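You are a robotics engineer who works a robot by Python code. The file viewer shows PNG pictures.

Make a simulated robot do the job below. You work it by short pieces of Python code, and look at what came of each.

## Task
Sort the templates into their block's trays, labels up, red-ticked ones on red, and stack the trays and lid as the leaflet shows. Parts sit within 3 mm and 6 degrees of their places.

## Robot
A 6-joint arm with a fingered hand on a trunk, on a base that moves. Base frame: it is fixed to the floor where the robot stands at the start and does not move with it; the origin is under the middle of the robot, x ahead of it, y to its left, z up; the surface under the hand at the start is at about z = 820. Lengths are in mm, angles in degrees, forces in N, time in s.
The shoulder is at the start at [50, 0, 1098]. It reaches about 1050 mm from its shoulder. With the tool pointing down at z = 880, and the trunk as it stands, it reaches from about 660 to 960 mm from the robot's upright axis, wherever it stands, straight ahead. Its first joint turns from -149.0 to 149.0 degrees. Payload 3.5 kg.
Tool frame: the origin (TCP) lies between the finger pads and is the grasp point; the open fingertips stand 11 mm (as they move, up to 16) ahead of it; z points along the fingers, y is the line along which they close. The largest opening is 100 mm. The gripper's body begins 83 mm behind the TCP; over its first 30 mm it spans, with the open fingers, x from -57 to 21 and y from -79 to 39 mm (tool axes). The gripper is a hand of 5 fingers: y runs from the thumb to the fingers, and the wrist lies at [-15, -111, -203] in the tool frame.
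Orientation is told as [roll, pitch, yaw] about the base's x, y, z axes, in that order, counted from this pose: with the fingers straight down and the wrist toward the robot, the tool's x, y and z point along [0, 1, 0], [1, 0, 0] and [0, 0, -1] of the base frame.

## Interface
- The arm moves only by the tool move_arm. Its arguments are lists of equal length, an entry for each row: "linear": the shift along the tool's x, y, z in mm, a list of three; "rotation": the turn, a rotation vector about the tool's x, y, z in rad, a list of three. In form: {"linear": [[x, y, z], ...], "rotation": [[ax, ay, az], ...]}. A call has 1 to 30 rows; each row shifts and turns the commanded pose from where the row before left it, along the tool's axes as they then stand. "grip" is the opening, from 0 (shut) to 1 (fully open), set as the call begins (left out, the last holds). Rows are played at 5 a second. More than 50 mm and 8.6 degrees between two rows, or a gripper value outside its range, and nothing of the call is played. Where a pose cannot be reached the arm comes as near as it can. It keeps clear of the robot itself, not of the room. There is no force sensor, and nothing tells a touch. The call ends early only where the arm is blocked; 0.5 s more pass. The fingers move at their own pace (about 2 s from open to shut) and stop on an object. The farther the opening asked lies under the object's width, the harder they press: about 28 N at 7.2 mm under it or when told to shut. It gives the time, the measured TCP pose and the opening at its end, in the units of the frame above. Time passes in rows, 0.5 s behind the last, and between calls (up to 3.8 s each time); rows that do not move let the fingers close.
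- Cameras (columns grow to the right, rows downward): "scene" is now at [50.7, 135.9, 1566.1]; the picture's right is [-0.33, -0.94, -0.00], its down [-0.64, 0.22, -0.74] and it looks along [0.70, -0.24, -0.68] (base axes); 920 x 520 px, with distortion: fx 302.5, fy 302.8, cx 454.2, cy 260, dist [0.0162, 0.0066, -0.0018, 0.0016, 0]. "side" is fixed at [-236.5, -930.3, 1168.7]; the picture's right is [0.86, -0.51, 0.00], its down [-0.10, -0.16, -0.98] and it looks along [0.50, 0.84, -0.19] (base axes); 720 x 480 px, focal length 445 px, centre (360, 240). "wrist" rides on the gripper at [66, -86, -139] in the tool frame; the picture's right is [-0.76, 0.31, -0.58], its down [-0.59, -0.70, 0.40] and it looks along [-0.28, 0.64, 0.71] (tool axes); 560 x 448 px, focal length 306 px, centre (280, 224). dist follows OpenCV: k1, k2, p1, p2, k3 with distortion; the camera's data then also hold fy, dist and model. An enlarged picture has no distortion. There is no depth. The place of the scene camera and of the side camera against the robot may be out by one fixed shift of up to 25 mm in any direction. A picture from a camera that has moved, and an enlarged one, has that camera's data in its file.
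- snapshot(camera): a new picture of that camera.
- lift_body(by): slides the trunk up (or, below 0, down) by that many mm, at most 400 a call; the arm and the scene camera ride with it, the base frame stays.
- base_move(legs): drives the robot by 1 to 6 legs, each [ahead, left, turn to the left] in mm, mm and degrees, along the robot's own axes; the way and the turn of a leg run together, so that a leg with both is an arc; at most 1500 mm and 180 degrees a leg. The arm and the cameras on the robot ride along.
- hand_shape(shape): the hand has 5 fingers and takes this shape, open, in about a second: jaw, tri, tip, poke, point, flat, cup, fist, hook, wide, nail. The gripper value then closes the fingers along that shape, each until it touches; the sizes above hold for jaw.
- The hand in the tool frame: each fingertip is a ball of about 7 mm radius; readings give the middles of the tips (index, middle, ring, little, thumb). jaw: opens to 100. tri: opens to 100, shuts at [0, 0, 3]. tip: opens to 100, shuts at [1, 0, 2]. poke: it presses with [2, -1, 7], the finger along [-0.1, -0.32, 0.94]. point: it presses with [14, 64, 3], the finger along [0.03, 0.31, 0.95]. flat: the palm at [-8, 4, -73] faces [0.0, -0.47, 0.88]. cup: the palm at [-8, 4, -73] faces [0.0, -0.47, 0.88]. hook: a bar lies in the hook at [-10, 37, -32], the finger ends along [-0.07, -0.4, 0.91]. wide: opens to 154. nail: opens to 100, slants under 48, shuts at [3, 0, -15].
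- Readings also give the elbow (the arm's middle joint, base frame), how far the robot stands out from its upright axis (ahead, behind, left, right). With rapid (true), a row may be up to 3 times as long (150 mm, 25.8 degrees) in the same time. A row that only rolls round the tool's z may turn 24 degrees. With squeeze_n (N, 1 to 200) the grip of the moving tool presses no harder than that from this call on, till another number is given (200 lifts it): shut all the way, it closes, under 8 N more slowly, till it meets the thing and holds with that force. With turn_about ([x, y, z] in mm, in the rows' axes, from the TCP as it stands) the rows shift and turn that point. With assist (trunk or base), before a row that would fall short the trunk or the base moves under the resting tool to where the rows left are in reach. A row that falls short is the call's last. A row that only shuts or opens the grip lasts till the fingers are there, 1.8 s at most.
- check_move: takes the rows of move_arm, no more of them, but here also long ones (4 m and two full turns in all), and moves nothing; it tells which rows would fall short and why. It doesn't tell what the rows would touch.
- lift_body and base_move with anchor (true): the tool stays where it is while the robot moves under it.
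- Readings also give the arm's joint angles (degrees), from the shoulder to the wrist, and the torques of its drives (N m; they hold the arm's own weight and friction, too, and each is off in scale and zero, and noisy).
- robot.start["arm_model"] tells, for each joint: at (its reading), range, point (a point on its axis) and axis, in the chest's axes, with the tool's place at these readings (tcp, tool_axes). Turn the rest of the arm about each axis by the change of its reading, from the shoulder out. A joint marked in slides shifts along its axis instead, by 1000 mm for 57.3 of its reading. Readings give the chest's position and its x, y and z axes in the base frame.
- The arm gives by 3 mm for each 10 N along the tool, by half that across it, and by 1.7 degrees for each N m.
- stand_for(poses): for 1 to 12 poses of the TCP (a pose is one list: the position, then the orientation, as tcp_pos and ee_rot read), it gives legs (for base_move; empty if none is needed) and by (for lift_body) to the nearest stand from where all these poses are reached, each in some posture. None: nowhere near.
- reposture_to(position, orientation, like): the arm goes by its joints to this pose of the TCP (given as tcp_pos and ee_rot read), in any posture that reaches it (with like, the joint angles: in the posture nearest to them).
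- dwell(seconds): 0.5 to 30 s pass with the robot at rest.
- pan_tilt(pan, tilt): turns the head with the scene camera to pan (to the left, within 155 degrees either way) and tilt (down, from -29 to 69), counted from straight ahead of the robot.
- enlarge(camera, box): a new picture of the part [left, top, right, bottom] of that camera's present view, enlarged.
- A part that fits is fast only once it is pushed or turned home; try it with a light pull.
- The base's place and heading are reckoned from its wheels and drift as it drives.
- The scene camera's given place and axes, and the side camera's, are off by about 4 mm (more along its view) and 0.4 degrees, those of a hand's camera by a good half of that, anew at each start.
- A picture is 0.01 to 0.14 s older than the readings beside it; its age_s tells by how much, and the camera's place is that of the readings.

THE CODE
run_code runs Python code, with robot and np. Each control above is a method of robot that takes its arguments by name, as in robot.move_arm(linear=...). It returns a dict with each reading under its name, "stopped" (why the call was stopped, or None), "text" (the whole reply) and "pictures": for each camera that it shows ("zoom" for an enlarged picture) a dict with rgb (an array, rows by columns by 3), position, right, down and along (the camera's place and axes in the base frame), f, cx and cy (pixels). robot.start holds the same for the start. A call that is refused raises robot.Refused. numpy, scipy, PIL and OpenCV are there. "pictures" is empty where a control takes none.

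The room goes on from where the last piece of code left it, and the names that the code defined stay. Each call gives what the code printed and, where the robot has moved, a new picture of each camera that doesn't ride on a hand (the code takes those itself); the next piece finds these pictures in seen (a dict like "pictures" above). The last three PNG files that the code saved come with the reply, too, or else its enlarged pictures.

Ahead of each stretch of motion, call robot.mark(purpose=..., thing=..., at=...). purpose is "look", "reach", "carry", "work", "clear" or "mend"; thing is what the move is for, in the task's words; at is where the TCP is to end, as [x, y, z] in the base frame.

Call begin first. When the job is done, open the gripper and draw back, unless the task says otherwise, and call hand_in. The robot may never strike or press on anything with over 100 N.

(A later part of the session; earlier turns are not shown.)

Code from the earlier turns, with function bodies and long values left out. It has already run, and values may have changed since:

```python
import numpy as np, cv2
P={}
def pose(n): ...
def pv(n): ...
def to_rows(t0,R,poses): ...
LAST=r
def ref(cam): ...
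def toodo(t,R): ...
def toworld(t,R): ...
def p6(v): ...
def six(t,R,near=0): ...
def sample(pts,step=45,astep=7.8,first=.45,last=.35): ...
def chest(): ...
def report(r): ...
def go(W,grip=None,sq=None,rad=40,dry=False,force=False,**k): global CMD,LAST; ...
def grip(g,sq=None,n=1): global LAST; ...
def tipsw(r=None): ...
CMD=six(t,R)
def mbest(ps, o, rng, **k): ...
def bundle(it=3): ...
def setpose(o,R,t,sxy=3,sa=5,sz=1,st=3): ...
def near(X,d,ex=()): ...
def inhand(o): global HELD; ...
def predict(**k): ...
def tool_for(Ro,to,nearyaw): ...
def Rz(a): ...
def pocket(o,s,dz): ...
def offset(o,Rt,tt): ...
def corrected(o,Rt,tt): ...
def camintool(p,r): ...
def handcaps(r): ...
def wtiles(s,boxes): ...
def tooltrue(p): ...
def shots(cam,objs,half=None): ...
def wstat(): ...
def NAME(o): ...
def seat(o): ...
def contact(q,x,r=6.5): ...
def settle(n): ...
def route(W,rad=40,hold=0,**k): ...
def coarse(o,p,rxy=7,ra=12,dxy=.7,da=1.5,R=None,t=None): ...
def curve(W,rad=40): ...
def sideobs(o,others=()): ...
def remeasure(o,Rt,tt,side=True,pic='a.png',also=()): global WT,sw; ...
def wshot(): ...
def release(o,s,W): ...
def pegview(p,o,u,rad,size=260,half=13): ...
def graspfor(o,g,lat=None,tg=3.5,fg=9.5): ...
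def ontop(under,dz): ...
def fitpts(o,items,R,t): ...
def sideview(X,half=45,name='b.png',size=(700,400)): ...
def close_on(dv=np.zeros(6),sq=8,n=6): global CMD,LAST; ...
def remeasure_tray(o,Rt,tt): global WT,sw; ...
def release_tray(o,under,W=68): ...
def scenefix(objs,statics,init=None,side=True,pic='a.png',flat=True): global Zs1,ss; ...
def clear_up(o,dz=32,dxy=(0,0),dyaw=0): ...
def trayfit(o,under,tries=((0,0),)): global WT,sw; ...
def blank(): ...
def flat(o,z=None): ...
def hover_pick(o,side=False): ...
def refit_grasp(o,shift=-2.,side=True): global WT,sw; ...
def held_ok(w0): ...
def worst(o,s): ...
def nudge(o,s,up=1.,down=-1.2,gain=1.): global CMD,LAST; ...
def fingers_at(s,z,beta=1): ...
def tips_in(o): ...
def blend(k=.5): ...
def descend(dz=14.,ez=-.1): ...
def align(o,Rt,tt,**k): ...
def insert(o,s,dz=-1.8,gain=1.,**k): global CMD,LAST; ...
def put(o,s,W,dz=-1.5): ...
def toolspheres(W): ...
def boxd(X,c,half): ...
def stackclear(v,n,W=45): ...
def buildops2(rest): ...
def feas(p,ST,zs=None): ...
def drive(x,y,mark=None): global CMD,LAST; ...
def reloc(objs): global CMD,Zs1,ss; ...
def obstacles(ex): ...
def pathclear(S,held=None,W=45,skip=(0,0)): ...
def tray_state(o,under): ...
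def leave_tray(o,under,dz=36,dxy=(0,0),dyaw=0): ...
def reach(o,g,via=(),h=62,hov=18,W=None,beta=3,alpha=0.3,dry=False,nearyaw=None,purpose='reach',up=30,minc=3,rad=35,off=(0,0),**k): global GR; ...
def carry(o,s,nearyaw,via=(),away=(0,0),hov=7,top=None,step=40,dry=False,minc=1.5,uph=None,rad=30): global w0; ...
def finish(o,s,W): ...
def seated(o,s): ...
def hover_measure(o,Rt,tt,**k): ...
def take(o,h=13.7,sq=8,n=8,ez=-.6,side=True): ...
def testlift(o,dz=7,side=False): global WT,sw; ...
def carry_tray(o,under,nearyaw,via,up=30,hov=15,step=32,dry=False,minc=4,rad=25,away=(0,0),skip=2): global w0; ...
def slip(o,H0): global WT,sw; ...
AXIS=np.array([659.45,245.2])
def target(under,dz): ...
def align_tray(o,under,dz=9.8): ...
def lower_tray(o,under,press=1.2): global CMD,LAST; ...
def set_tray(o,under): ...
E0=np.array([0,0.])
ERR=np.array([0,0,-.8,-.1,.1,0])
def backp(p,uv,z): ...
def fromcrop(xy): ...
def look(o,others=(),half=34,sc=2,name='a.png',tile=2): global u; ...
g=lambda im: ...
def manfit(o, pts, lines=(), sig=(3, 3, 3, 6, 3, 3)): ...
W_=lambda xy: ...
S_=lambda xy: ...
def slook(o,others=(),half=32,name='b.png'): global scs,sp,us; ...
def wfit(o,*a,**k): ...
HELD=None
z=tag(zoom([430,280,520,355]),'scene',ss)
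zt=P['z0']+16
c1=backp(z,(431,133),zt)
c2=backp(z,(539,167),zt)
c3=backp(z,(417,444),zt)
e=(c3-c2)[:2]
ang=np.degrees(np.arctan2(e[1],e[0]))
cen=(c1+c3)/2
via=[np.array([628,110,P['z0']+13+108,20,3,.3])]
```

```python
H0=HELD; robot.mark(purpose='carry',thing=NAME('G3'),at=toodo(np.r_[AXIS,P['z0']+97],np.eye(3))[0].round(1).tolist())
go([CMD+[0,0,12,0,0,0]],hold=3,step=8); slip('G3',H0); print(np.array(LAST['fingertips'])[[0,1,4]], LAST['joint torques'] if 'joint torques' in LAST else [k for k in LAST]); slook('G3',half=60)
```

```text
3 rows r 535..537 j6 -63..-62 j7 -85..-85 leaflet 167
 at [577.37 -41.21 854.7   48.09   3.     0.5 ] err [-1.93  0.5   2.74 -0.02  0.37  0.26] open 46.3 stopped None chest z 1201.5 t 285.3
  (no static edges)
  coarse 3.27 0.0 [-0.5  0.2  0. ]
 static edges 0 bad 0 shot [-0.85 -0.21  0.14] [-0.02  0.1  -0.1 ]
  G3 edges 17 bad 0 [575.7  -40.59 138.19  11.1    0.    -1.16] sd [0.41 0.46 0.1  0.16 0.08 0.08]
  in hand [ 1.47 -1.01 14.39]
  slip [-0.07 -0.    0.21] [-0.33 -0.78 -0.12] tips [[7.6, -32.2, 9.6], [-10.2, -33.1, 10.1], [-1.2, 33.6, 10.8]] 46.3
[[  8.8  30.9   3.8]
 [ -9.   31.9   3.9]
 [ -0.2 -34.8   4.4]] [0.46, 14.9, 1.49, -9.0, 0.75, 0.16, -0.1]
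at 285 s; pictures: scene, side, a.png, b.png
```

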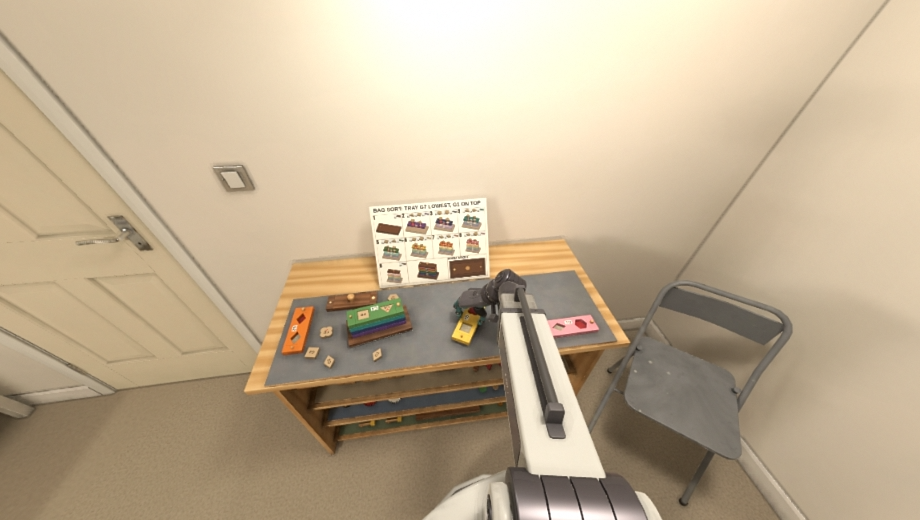

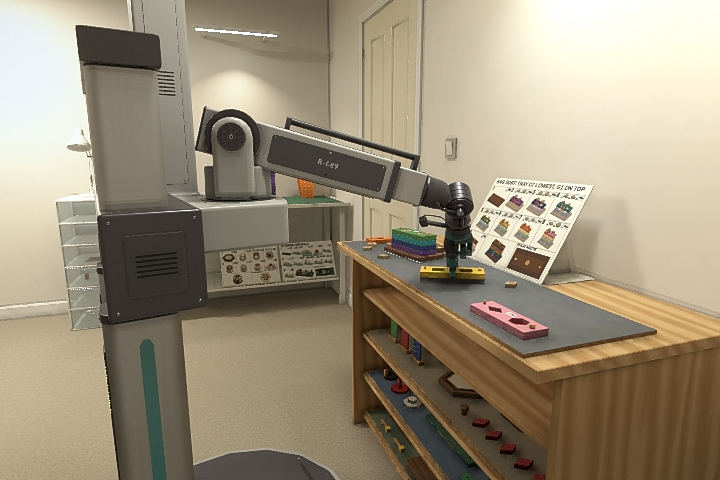

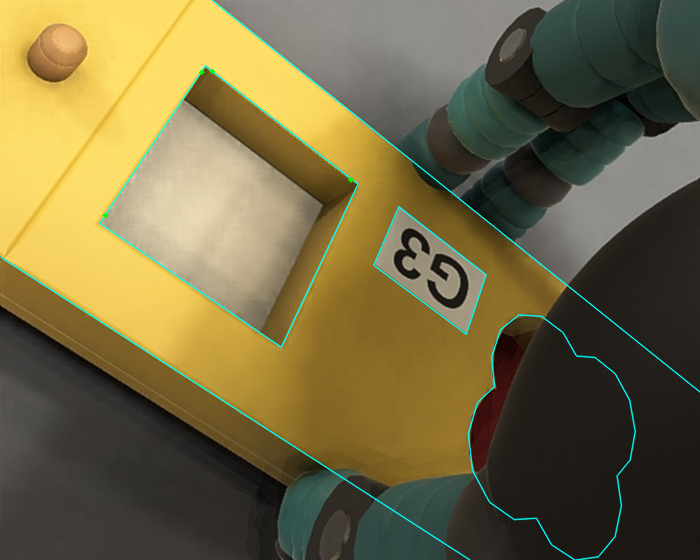

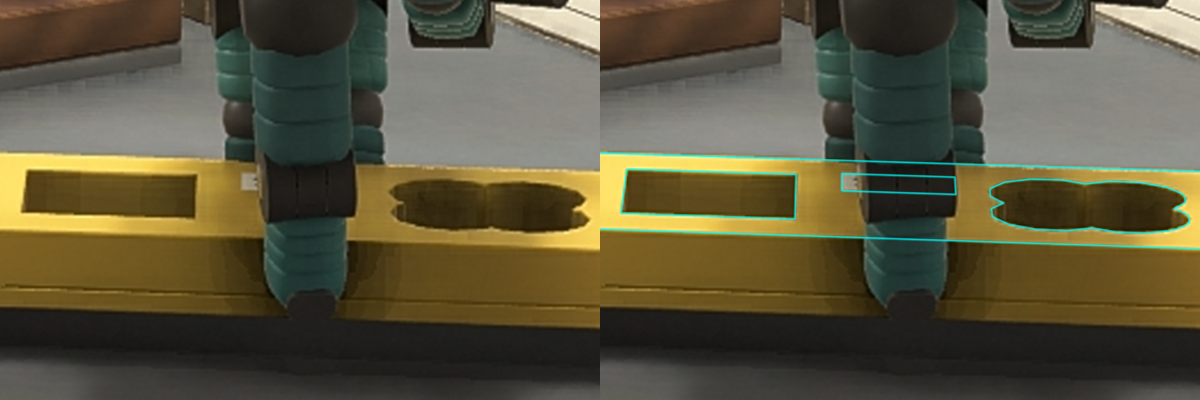

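```python
H1=HELD; LAST=robot.dwell(seconds=1.0); slip('G3',H1); print(np.array(LAST['fingertips'])[[0,1,4]])
```

```text
(no static edges)
  coarse 3.26 0.0 [0.2 0.2 0. ]
 static edges 0 bad 0 shot [-0.81 -0.25  0.19] [-0.03  0.1  -0.11]
  G3 edges 17 bad 0 [575.81 -40.59 138.19  11.06   0.    -1.17] sd [0.42 0.46 0.1  0.16 0.08 0.08]
  in hand [ 1.47 -1.02 14.37]
  slip [-0.   -0.01 -0.01] [ 0.01 -0.01  0.  ] tips [[7.6, -32.2, 9.6], [-10.2, -33.1, 10.1], [-1.2, 33.6, 10.8]] 46.3
[[  8.8  30.9   3.8]
 [ -9.   31.9   3.9]
 [ -0.2 -34.8   4.4]]
at 286 s; pictures: scene, side, a.png
```

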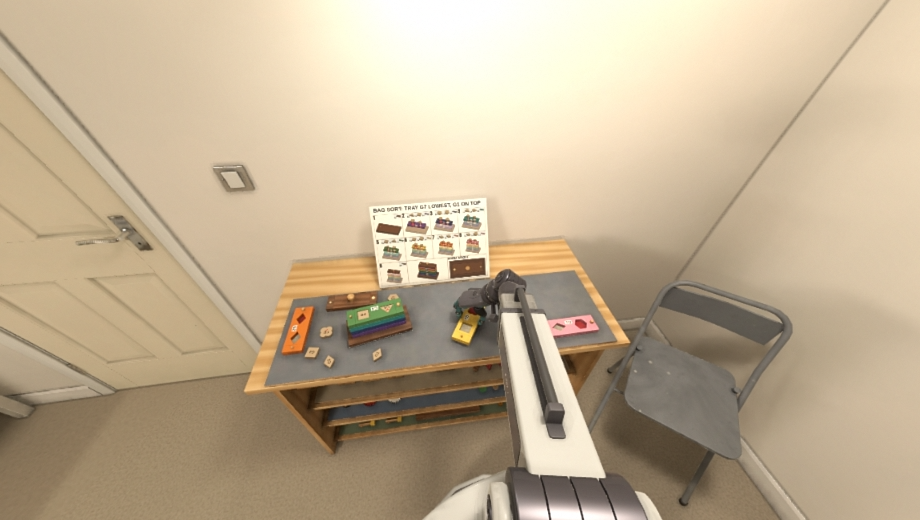

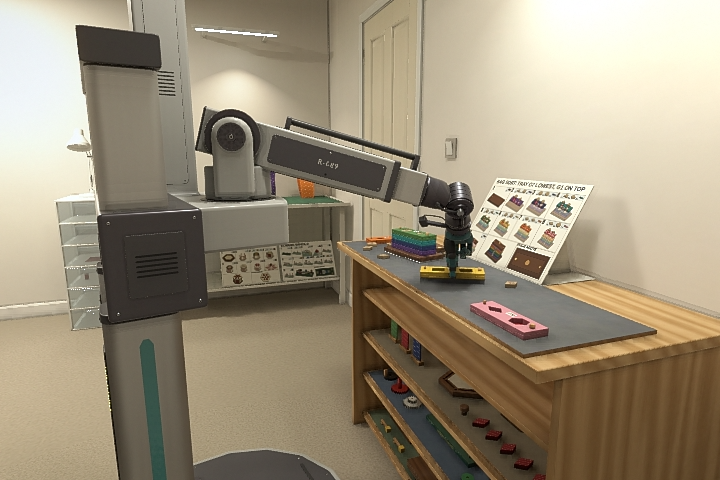

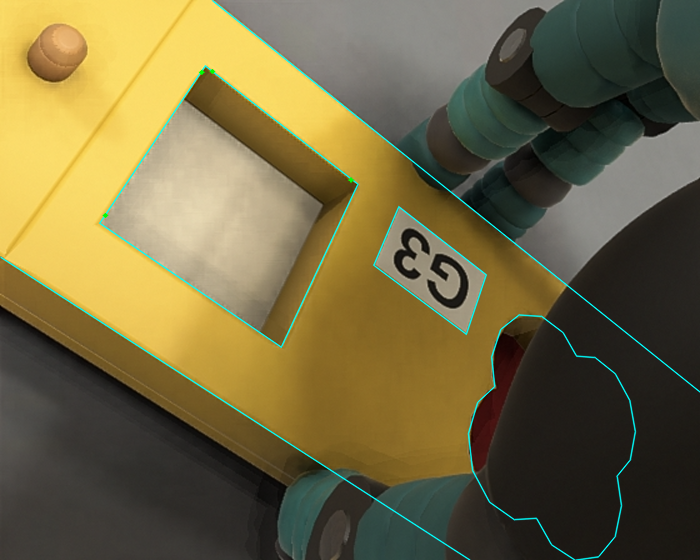

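```python
ERR[:3]=[-2.2,1.1,1.2]; E0[:]=[-2.1,1.3]; H0=HELD
via=[(618,50,112,22)]
S=carry_tray('G3','G4',0,via,up=14,step=24,dry=True,skip=1); print(np.round(S,0)[:,:4].tolist())
ob,oo=carry_tray('G3','G4',0,via,up=14,step=24,skip=1); print('slip',HELD[2]-H0[2]); d=tray_state('G3','G4')
```

```text
17 rows r 497..557 j6 -64..-49 j7 -84..24 leaflet 172
  least clearance 5.2 to G4peg at row 16 [55, 73, 83, 72, 52, 36, 29, 26, 18, 16, 16, 18, 23, 14, 11, 5]
[[580.0, -41.0, 862.0, 48.0], [585.0, -29.0, 878.0, 45.0], [591.0, -14.0, 893.0, 40.0], [598.0, 2.0, 908.0, 36.0], [604.0, 17.0, 922.0, 31.0], [611.0, 33.0, 937.0, 27.0], [617.0, 51.0, 949.0, 23.0], [623.0, 72.0, 953.0, 20.0], [628.0, 94.0, 953.0, 17.0], [633.0, 116.0, 952.0, 15.0], [638.0, 138.0, 951.0, 12.0], [644.0, 160.0, 951.0, 10.0], [649.0, 182.0, 950.0, 7.0], [654.0, 204.0, 950.0, 5.0], [659.0, 226.0, 949.0, 2.0], [662.0, 241.0, 947.0, 1.0], [663.0, 243.0, 940.0, 0.0]]
17 rows r 497..557 j6 -64..-49 j7 -84..24 leaflet 172
  least clearance 5.2 to G4peg at row 16 [55, 73, 83, 72, 52, 36, 29, 26, 18, 16, 16, 18, 23, 14, 11, 5]
17 rows r 497..557 j6 -64..-49 j7 -84..24 leaflet 172
 at [660.11 244.62 937.9    0.39   2.1    0.9 ] err [-2.77  1.54 -1.87  0.12  0.22 -0.36] open 45.5 stopped None chest z 1202.7 t 290.9
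 static edges 35 bad 3 shot [-0.12 -0.69  0.3 ] [ 0.03  0.04 -0.07]
 static edges 37 bad 2 shot [ 0.14 -0.56  0.48] [ 0.    0.09 -0.06]
  G3 edges 17 bad 1 [659.73 245.63  90.32  95.19   0.04  -0.07] sd [0.1  0.09 0.07 0.04 0.04 0.09]
  true-cmd [-2.13  2.11 -1.72  0.14  0.14 -0.3 ] | read-cmd [-2.77  1.54 -1.87  0.12  0.22 -0.36] | cam-cmd [-2.77  2.07 -1.09  0.18  0.27 -0.32]
  off [ 0.39  0.48 -3.04] rot [ 0.04 -0.07  0.03] worst corner xy 0.66 z -3.13 -2.95
  in hand [ 0.95 -0.77 14.5 ]
slip [-0.52  0.25  0.12]
  at pegs [[0.43, 0.48, 11.92], [0.35, 0.48, 12.01]]
at 291 s; pictures: scene, side, a.png, b.png
```

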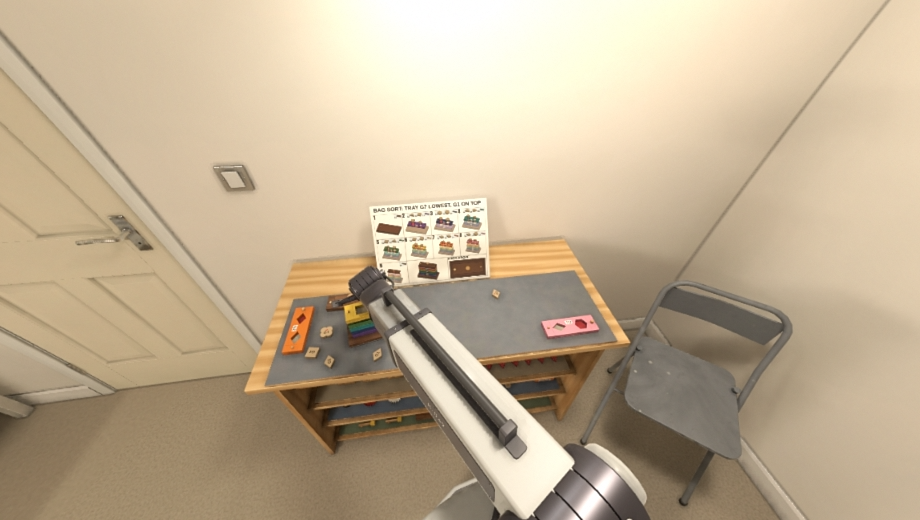

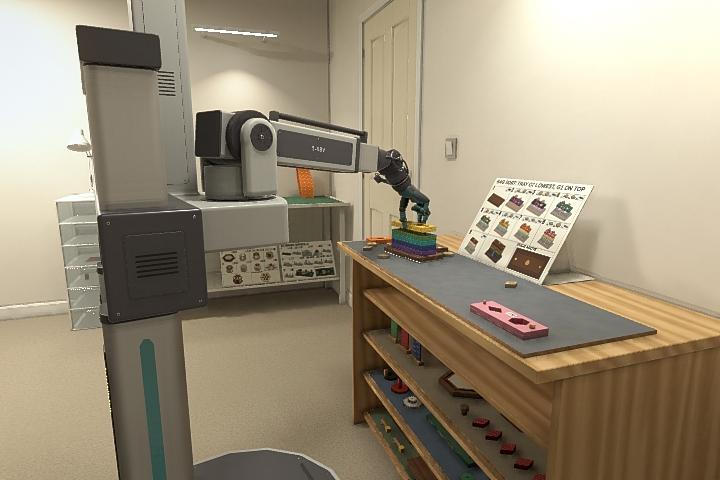

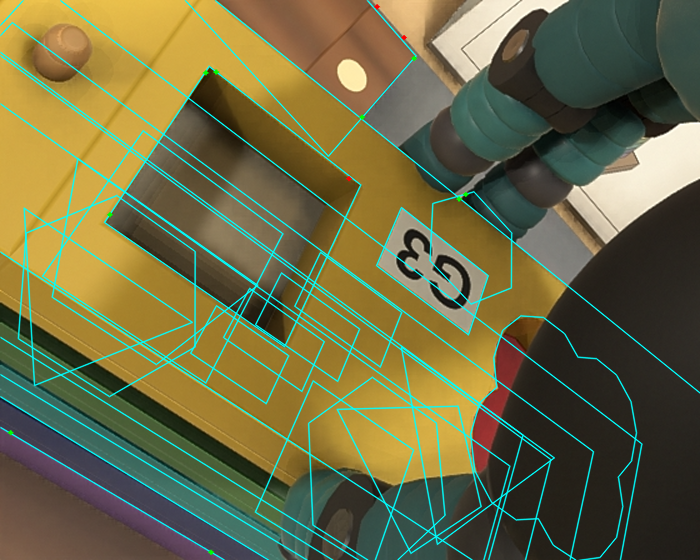

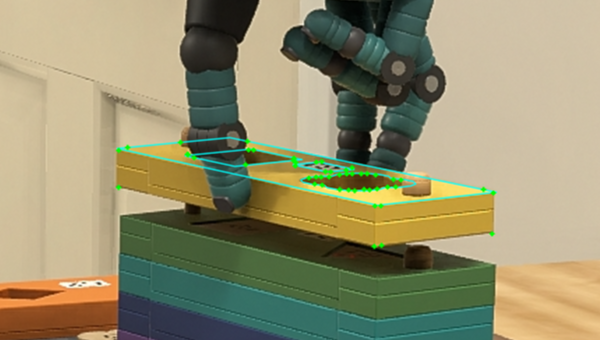

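```python
ob,oo=lower_tray('G3','G4',press=2.8); d=tray_state('G3','G4')
```

```text
step [ -0.27  -0.26 -11.96  -0.18   0.04   0.07]
 at [658.91 243.52 926.     0.39   2.1    0.9 ] err [-3.7   0.69  0.99  0.3   0.18 -0.43] open 45.5 stopped None chest z 1202.7 t 292.0
 static edges 33 bad 2 shot [-0.02 -1.43  0.39] [0.07 0.08 0.04]
 static edges 34 bad 2 shot [-0.33 -1.22  0.3 ] [0.03 0.02 0.02]
  G3 edges 18 bad 1 [658.82 245.11  90.23  83.23   0.1   -0.04] sd [0.08 0.09 0.07 0.05 0.04 0.09]
  true-cmd [-2.77  1.82  0.94  0.27  0.18 -0.41] | read-cmd [-3.7   0.69  0.99  0.3   0.18 -0.43] | cam-cmd [-3.6   1.21  0.89  0.22  0.16 -0.47]
  off [-0.63 -0.09  0.01] rot [ 0.1  -0.04  0.09] worst corner xy 0.78 z -0.17 0.18
  in hand [ 0.99 -0.79 14.35]
  at pegs [[-0.6, -0.04, -0.13], [-0.44, -0.04, 0.14]]
at 292 s; pictures: scene, side, b.png
```

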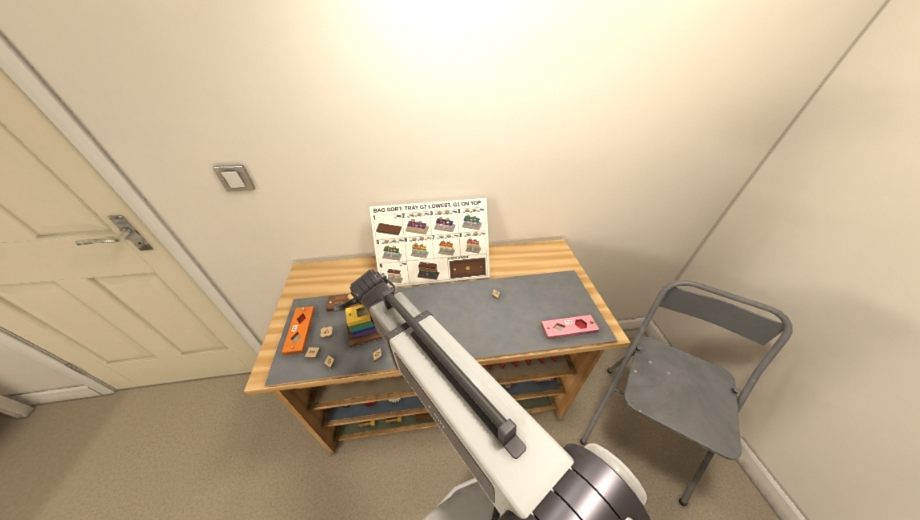

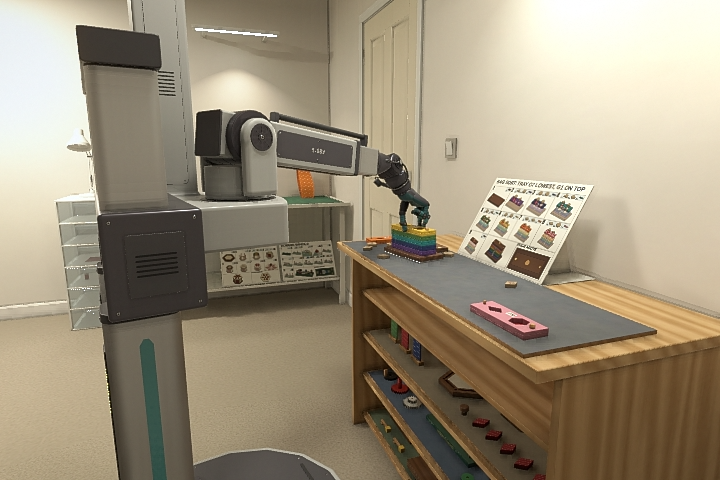

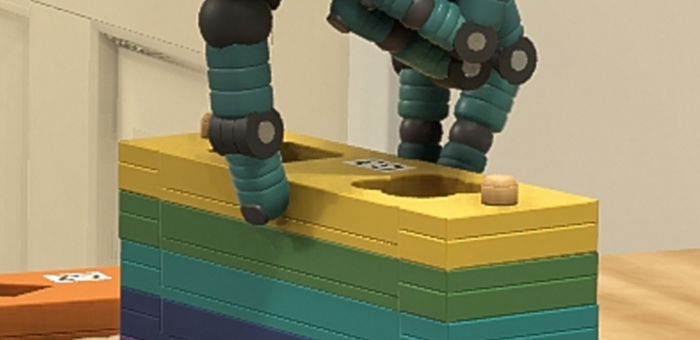

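```python
ob=leave_tray('G3','G4',dz=34,dxy=(1,6))
old={k:pv(k) for k in ['G3r','G3w','G2w','G1w']}
ob=scenefix(['G3r','G3w','G2w'],['G2','G1','G2r'],side=False)
for k in ['G3r','G3w','G2w']: print(k,pv(k)-old[k])
```

```text
at [659.01 244.02 923.8    0.39   2.1    0.9 ] err [-3.6   1.19 -1.21  0.3   0.18 -0.43] open 80.6 stopped None chest z 1202.7 t 293.9
 tips [[9.1, 47.9, 1.8], [-7.6, 50.2, 4.2], [0.5, -50.1, 2.4]]
2 rows r 558..559 j6 -53..-51 j7 24..24 leaflet 171
 at [661.4  249.22 958.4    0.39   2.1    0.9 ] err [-2.21  0.39 -0.61  0.3   0.18 -0.43] open 80.5 stopped None chest z 1202.7 t 294.8
 static edges 45 bad 1 shot [-0.05 -1.19 -0.14] [ 0.03  0.03 -0.02]
  G3 edges 21 bad 0 [658.94 245.17  90.36  82.88   0.07   0.02] sd [0.1  0.09 0.06 0.05 0.04 0.1 ]
  at pegs [[-0.31, 0.02, -0.44], [-0.47, 0.02, -0.25]]
  coarse 7.02 0.0 [ 0.4 -0.3  0. ]
  coarse 6.79 0.0 [ 0.4 -0.3  0. ]
  coarse 7.06 0.0 [ 0.4 -0.3  0. ]
G3r [691.29 410.7   -4.88   0.     0.     0.  ] edges 19 bad 0
G3w [628.91 453.74 157.18   0.     0.     0.  ] edges 6 bad 0
G2w [580.52 405.64   4.49   0.     0.     0.  ] edges 5 bad 0
G3r [-0.04 -0.04  0.02  0.    0.    0.  ]
G3w [-0.03 -0.03 -0.09  0.    0.    0.  ]
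G2w [ 0.04 -0.05  0.09  0.    0.    0.  ]
at 295 s; pictures: scene, side, b.png, a.png
```

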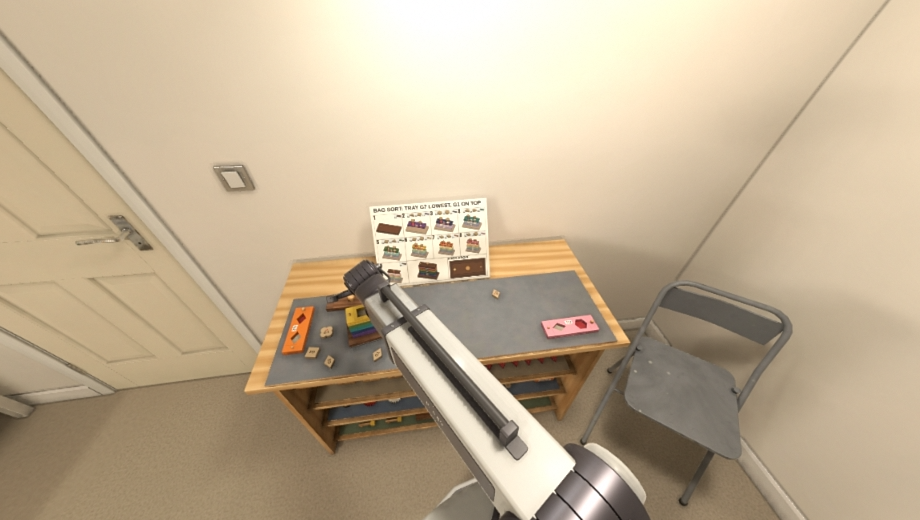

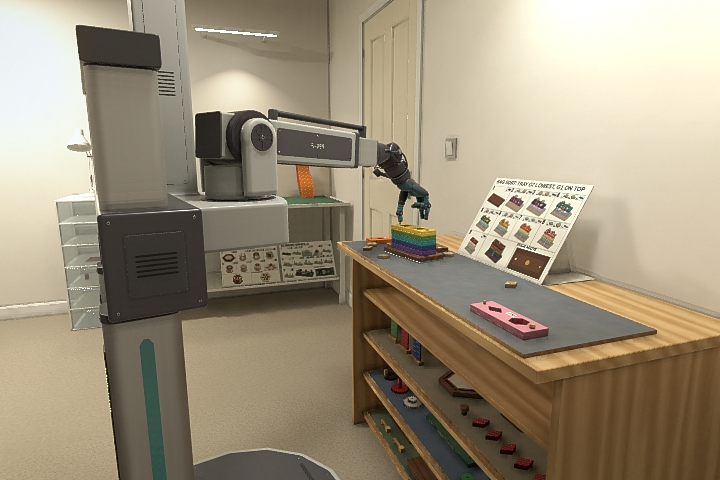

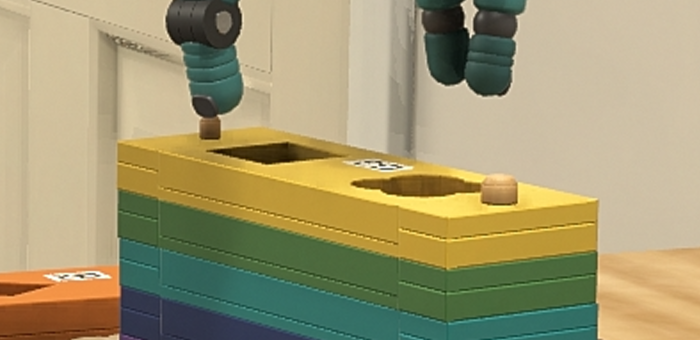

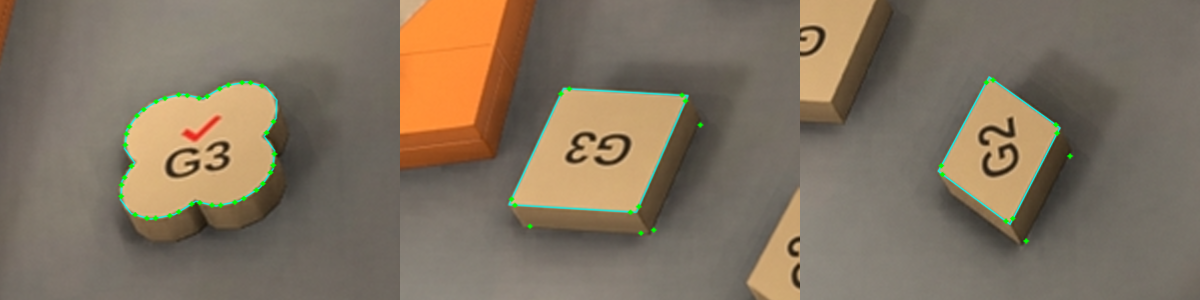

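```python
ERR[:3]=[-2.2,1.0,0]; E0[:]=[-2.2,1.0]
via=[np.array([680,385,CMD[2]+2,-4,3,.3])]
S=reach('G3r',0,up=0,h=60,via=via,dry=True); print(np.round(S,0)[:,:4].tolist())
c,yaw,W=graspfor('G3r',0); print(stackclear(np.r_[c,P['z0']+13,yaw,3,.3],5,W))
```

```text
grasp [695.65 410.32] -4.881668305705489 opening 48.0
7 rows r 568..675 j6 -58..-52 j7 27..49 leaflet 185
  least clearance 10.0 to G3r at row 6 [21, 18, 29, 50, 42, 24, 9]
[[666.0, 269.0, 959.0, -1.0], [671.0, 308.0, 960.0, -2.0], [676.0, 352.0, 960.0, -3.0], [685.0, 390.0, 944.0, -4.0], [695.0, 406.0, 904.0, -5.0], [698.0, 409.0, 874.0, -5.0], [698.0, 409.0, 858.0, -5.0]]
30.53319190053486
at 295 s; pictures: none, as the robot has not moved
```

```python
r=reach('G3r',0,up=0,h=60,via=via); ob=hover_pick('G3r',side=False)
```

```text
grasp [695.65 410.32] -4.881668305705489 opening 48.0
7 rows r 568..675 j6 -58..-52 j7 27..49 leaflet 185
  least clearance 10.0 to G3r at row 6 [21, 18, 29, 50, 42, 24, 9]
7 rows r 568..675 j6 -58..-52 j7 27..49 leaflet 185
 at [694.75 409.68 858.5   -4.61   3.3    0.1 ] err [-3.11  0.35  0.14  0.17  0.4  -0.2 ] open 48.6 stopped None chest z 1202.7 t 296.5
 static edges 33 bad 0 shot [-1.38 -1.12  0.64] [ 0.05  0.01 -0.02]
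  G3r edges 18 bad 0 [691.3  410.8   -4.74   0.     0.     0.  ] sd [0.13 0.11 0.53 0.   0.   0.  ]
  true-cmd [-2.54  1.76 -0.88  0.11  0.43 -0.2 ] | read-cmd [-3.11  0.35  0.14  0.17  0.4  -0.2 ] | cam-cmd [-3.49  0.42  0.02  0.12  0.48 -0.27]
at 297 s; pictures: scene, side, a.png
```

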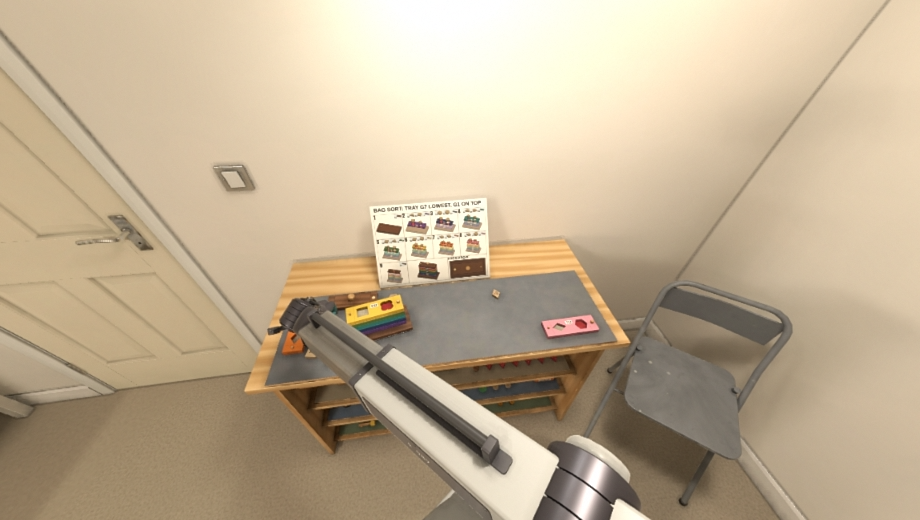

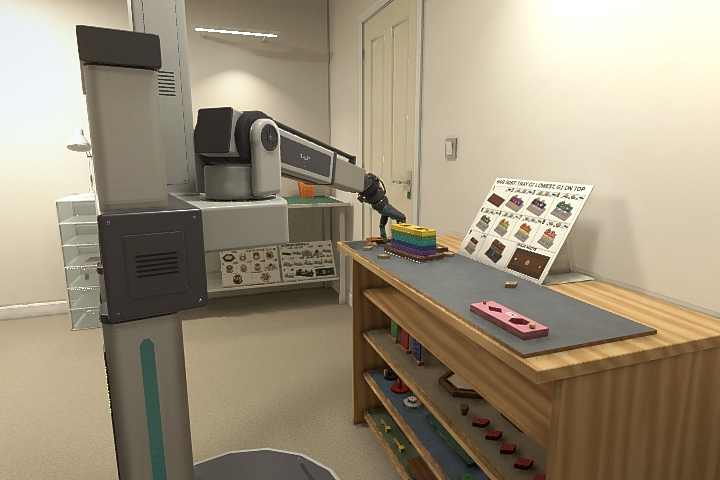

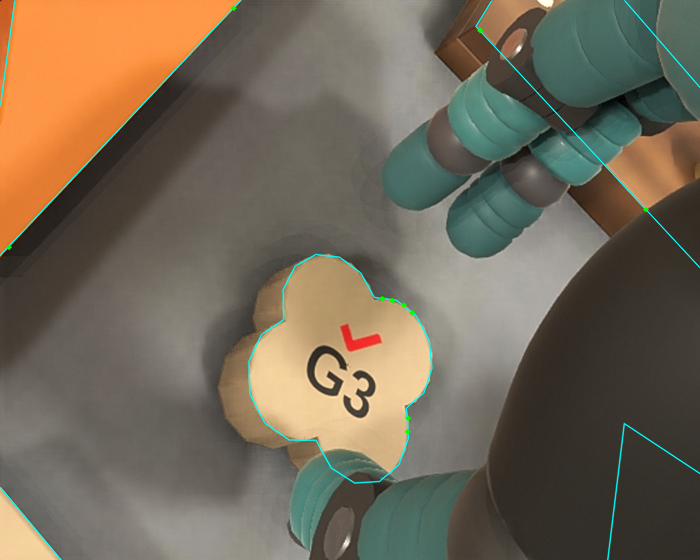

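```python
E0[:]=[-2.3,1.4]
ob,oo=take('G3r',13.8,8,9,ez=0.2,side=False)
```

```text
step [  0.18  -0.39 -16.4   -0.06  -0.33   0.2 ]
3 rows r 676..678 j6 -52..-51 j7 49..50 leaflet 193
 at [695.45 409.78 841.    -4.61   3.2    0.1 ] err [-2.58  0.84 -0.96  0.23  0.63 -0.4 ] open 48.6 stopped None chest z 1202.7 t 297.4
 static edges 45 bad 0 shot [-0.23 -1.22  0.11] [ 0.05 -0.06  0.06]
  true-cmd [-0.8   1.31 -0.58  0.17  0.75 -0.42] | read-cmd [-2.58  0.84 -0.96  0.23  0.63 -0.4 ] | cam-cmd [-0.71  0.64 -0.84  0.13  0.68 -0.47]
  to grasp [ 1.57 -0.2 ] height 13.02
 at [697.05 409.58 842.3   -4.61   3.2    0.  ] err [-0.98  0.64 -0.67  0.23  0.63 -0.5 ] open 26.6 stopped None chest z 1202.7 t 299.9
 tips [[7.6, 19.6, 4.1], [-8.5, 19.6, 4.7], [-0.5, -26.0, 3.7]]
 static edges 31 bad 0 shot [-0.15 -0.89 -0.13] [ 0.08 -0.05 -0.  ]
  coarse 3.94 3.0 [ 4.9 -0.7  0. ]
 static edges 31 bad 0 shot [-0.16 -0.86 -0.13] [ 0.07 -0.05 -0.01]
  G3r edges 10 bad 0 [694.15 410.33  -1.23   0.05  -0.5    0.11] sd [0.34 0.3  0.92 0.29 0.77 0.81]
  true-cmd [-0.71  0.89 -0.64  0.16  0.71 -0.45] | read-cmd [-0.98  0.64 -0.67  0.23  0.63 -0.5 ] | cam-cmd [-1.22  0.27 -1.33  0.21  0.68 -0.42]
  in hand [ 1.04 -3.19 13.88]
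  tips in part [[23.2, 5.6, 9.5], [22.2, -10.4, 9.6], [-22.8, 0.3, 10.2]]
at 300 s; pictures: scene, side, a.png
```

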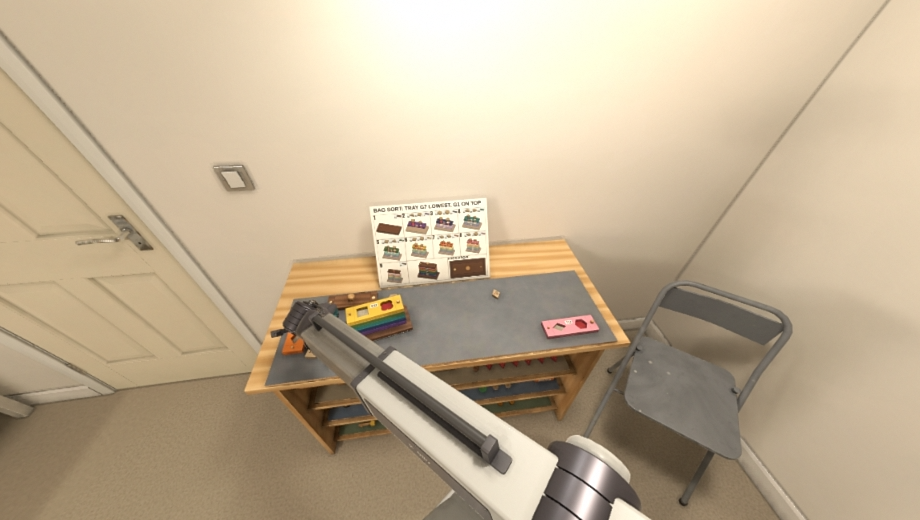

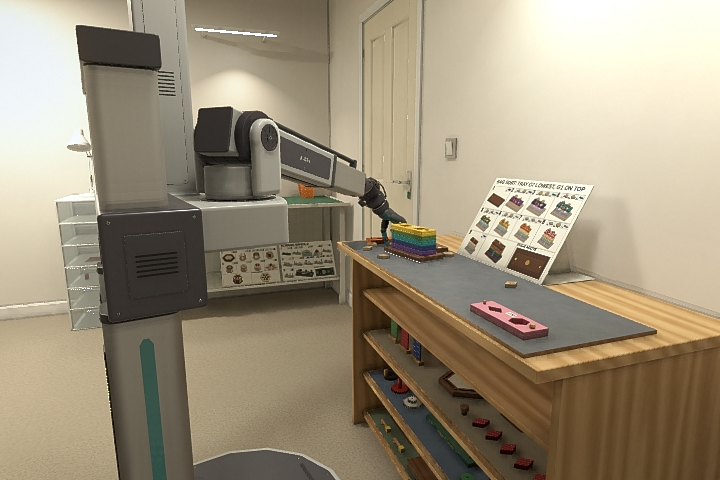

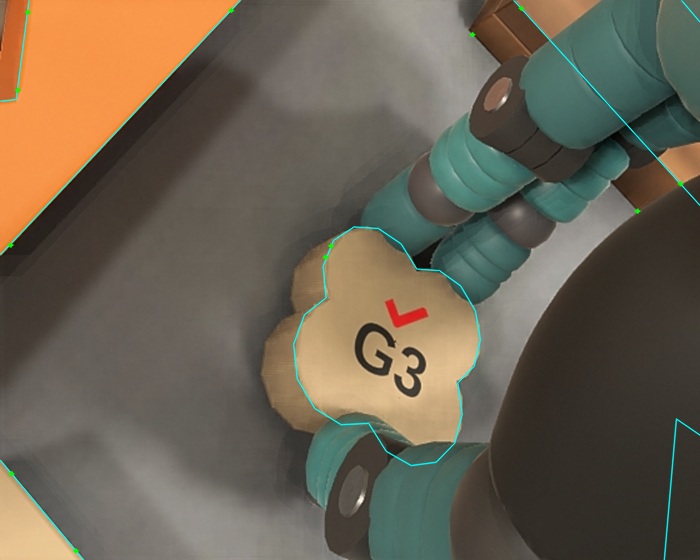

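```python
ERR[:3]=[-2.0,1.2,0.]
via=[np.array([682,375,P['z0']+14+128,-4,3,.3])]
ob,oo=carry('G3r',270,0,uph=P['z0']+14+70,via=via,away=(0,2))
```

```text
10 rows r 545..675 j6 -59..-51 j7 24..49 leaflet 170
  least clearance 7.0 to G3 at row 9 [40, 52, 35, 20, 19, 27, 27, 17, 6]
  end [664.39 206.43 948.56  -3.     2.67  -0.02]
10 rows r 545..675 j6 -59..-51 j7 24..49 leaflet 170
 at [664.17 208.33 947.9   -3.11   3.2   -0.2 ] err [-0.21  1.9  -0.66 -0.11  0.53 -0.18] open 26.6 stopped None chest z 1202.7 t 302.6
 static edges 34 bad 1 shot [-0.13 -0.15  0.19] [0.08 0.09 0.04]
  coarse 3.48 0.0 [0. 0. 0.]
 static edges 31 bad 1 shot [-0.11 -0.14  0.21] [0.08 0.1  0.04]
  G3r edges 11 bad 0 [661.29 209.36   0.54 104.64  -1.13  -0.27] sd [0.27 0.23 0.73 0.23 0.56 0.58]
  true-cmd [-0.05  2.81 -1.49 -0.13  0.56 -0.13] | read-cmd [-0.21  1.9  -0.66 -0.11  0.53 -0.18] | cam-cmd [ 0.27  3.39 -1.53 -0.18  0.62 -0.34]
  off [ 2.06  1.19 -1.65] rot [-1.13 -0.26  0.18] worst corner xy 2.45 z -2.05 -1.25
  in hand [ 0.75 -3.09 14.05]
at 303 s; pictures: scene, side, a.png, b.png
```

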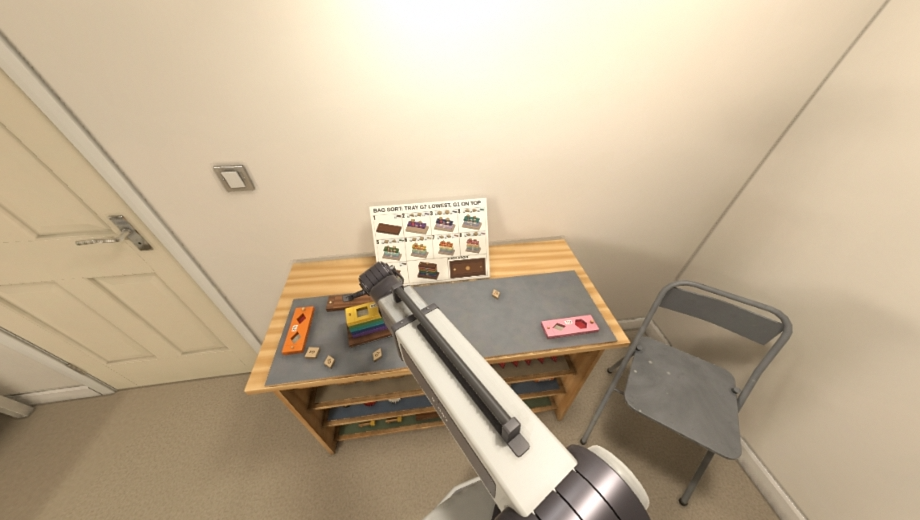

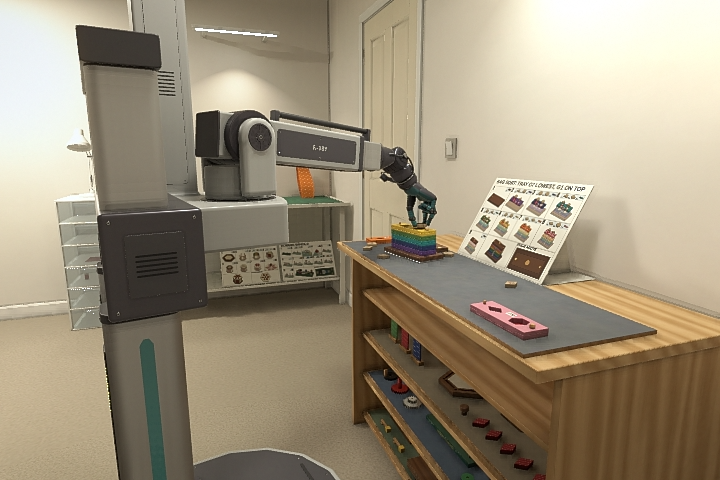

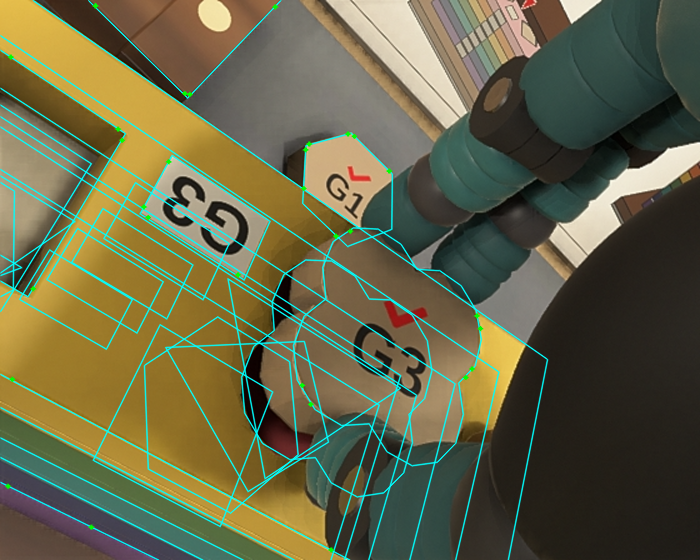

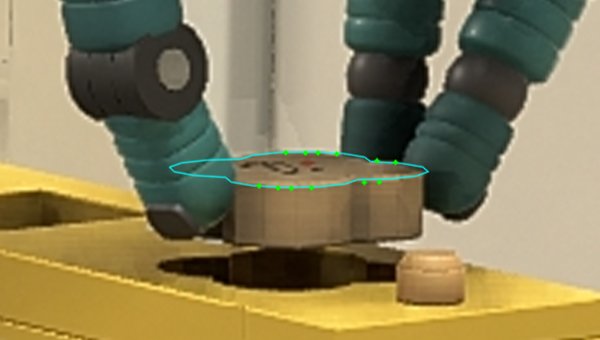

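```python
E0[:]=[-1.6,1.7]; o,s='G3r',270
Rt,tt=pocket(o,s,1.0); ob,oo=align(o,Rt,tt,pic=None); print('margin',worst(o,s)); look(o,['G3']); slook(o,['G3'])
```

```text
step [-1.38 -1.03 -4.37 -0.18 -1.11  0.33]
1 rows r 545..545 j6 -50..-50 j7 24..24 leaflet 168
 at [661.37 206.52 942.5   -3.11   2.1    0.  ] err [-1.63  1.12 -1.69  0.07  0.54 -0.31] open 26.6 stopped None chest z 1202.7 t 303.3
 static edges 29 bad 1 shot [-0.05 -0.5   0.18] [0.04 0.05 0.08]
 static edges 30 bad 1 shot [-0.03 -0.49  0.15] [0.04 0.05 0.06]
  G3r edges 11 bad 0 [659.42 207.56   0.36 100.01  -0.13  -0.11] sd [0.23 0.21 0.67 0.2  0.52 0.55]
  true-cmd [-0.7   1.84 -1.63  0.08  0.62 -0.28] | read-cmd [-1.63  1.12 -1.69  0.07  0.54 -0.31] | cam-cmd [-0.4   2.01 -1.5   0.01  0.66 -0.41]
  off [ 0.19 -0.61 -0.28] rot [-0.13 -0.11  0.  ] worst corner xy 0.64 z -0.34 -0.21
  in hand [ 0.71 -2.9  14.18]
margin 0.3693216595604832
at 303 s; pictures: scene, side, a.png, b.png
```

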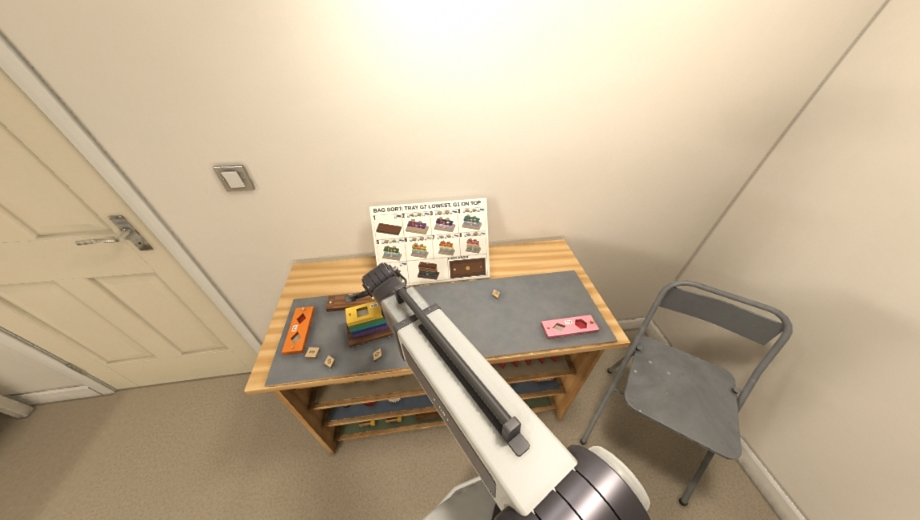

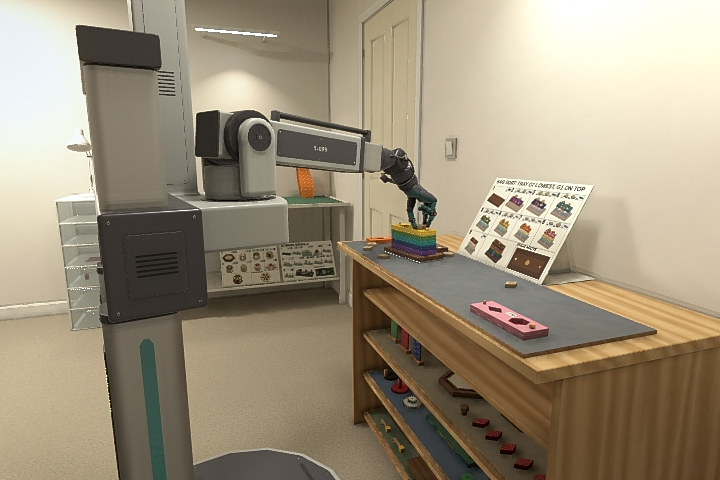

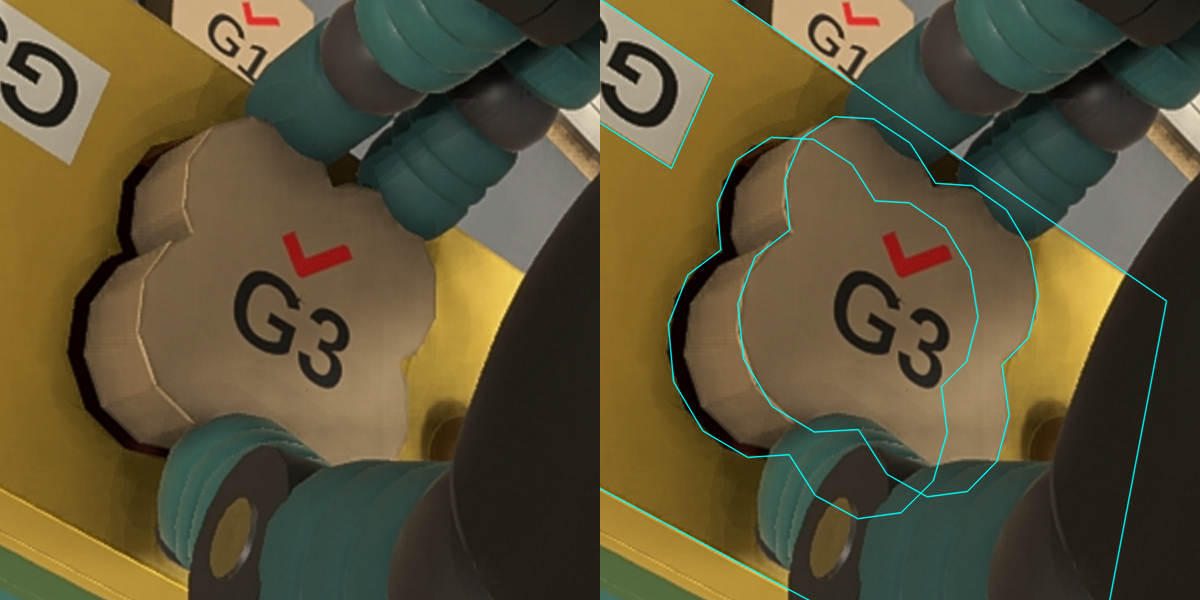

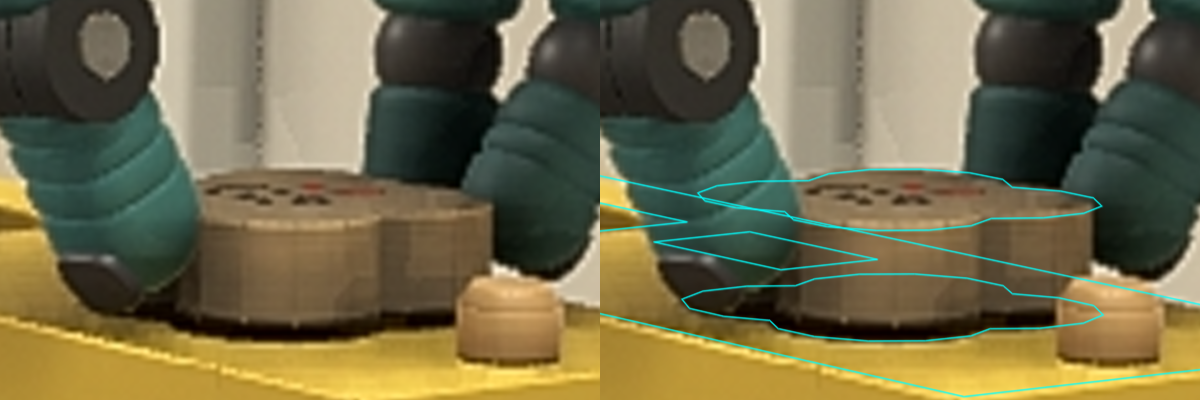

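```python
E0[:]=[-.9,1.8]
ob,oo=insert(o,s,dz=-1.6,gain=.6,pic=None); m=worst(o,s); z=pose(o)[1][2]-pocket(o,s,0)[1][2]; print('margin',m,z)
if m>0.05 or (m>-.4 and z<-.7): release(o,s,44)
else: print('NOT RELEASED'); look(o,['G3']); slook(o,['G3'])
```

```text
step [-0.05  0.38 -2.32 -0.   -0.    0.  ]
 at [661.77 207.52 941.    -3.11   2.1    0.  ] err [-1.19  1.74 -0.87  0.07  0.54 -0.31] open 26.6 stopped None chest z 1202.7 t 303.8
 static edges 28 bad 1 shot [ 0.42 -0.93 -0.15] [0.05 0.06 0.  ]
 static edges 30 bad 1 shot [ 0.44 -0.93 -0.19] [ 0.05  0.05 -0.01]
  G3r edges 13 bad 0 [659.67 208.31   0.45  99.2   -0.36  -0.03] sd [0.23 0.2  0.61 0.2  0.48 0.54]
  true-cmd [-0.3   2.06 -0.34  0.04  0.62 -0.27] | read-cmd [-1.19  1.74 -0.87  0.07  0.54 -0.31] | cam-cmd [-0.42  1.76 -1.02  0.05  0.76 -0.36]
  off [ 0.44  0.14 -0.09] rot [-0.36 -0.03  0.09] worst corner xy 0.5 z -0.2 0.03
  in hand [ 0.84 -3.   13.95]
margin 0.5247988101274037 -0.08701170883693976
 at [661.67 207.52 941.1   -3.11   2.1    0.  ] err [-1.29  1.74 -0.77  0.07  0.54 -0.31] open 40.1 stopped None chest z 1202.7 t 305.5
 tips [[8.9, 29.1, 4.3], [-8.0, 28.8, 3.7], [-0.3, -30.0, 2.9]]
 static edges 44 bad 1 shot [ 0.25 -0.91 -0.37] [ 0.06  0.   -0.02]
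  G3r edges 17 bad 0 [659.38 209.26   1.29  88.07  -0.12  -1.02] sd [0.23 0.19 0.55 0.21 0.54 0.61]
  true-cmd [-0.49  2.13 -0.13  0.01  0.66 -0.31] | read-cmd [-1.29  1.74 -0.77  0.07  0.54 -0.31] | cam-cmd [-0.4   1.75 -0.91  0.06  0.77 -0.37]
  off [0.35 0.97 0.78] rot [-0.13 -1.02  1.05] worst corner xy 1.4 z 0.43 1.12
at 306 s; pictures: scene, side, a.png
```

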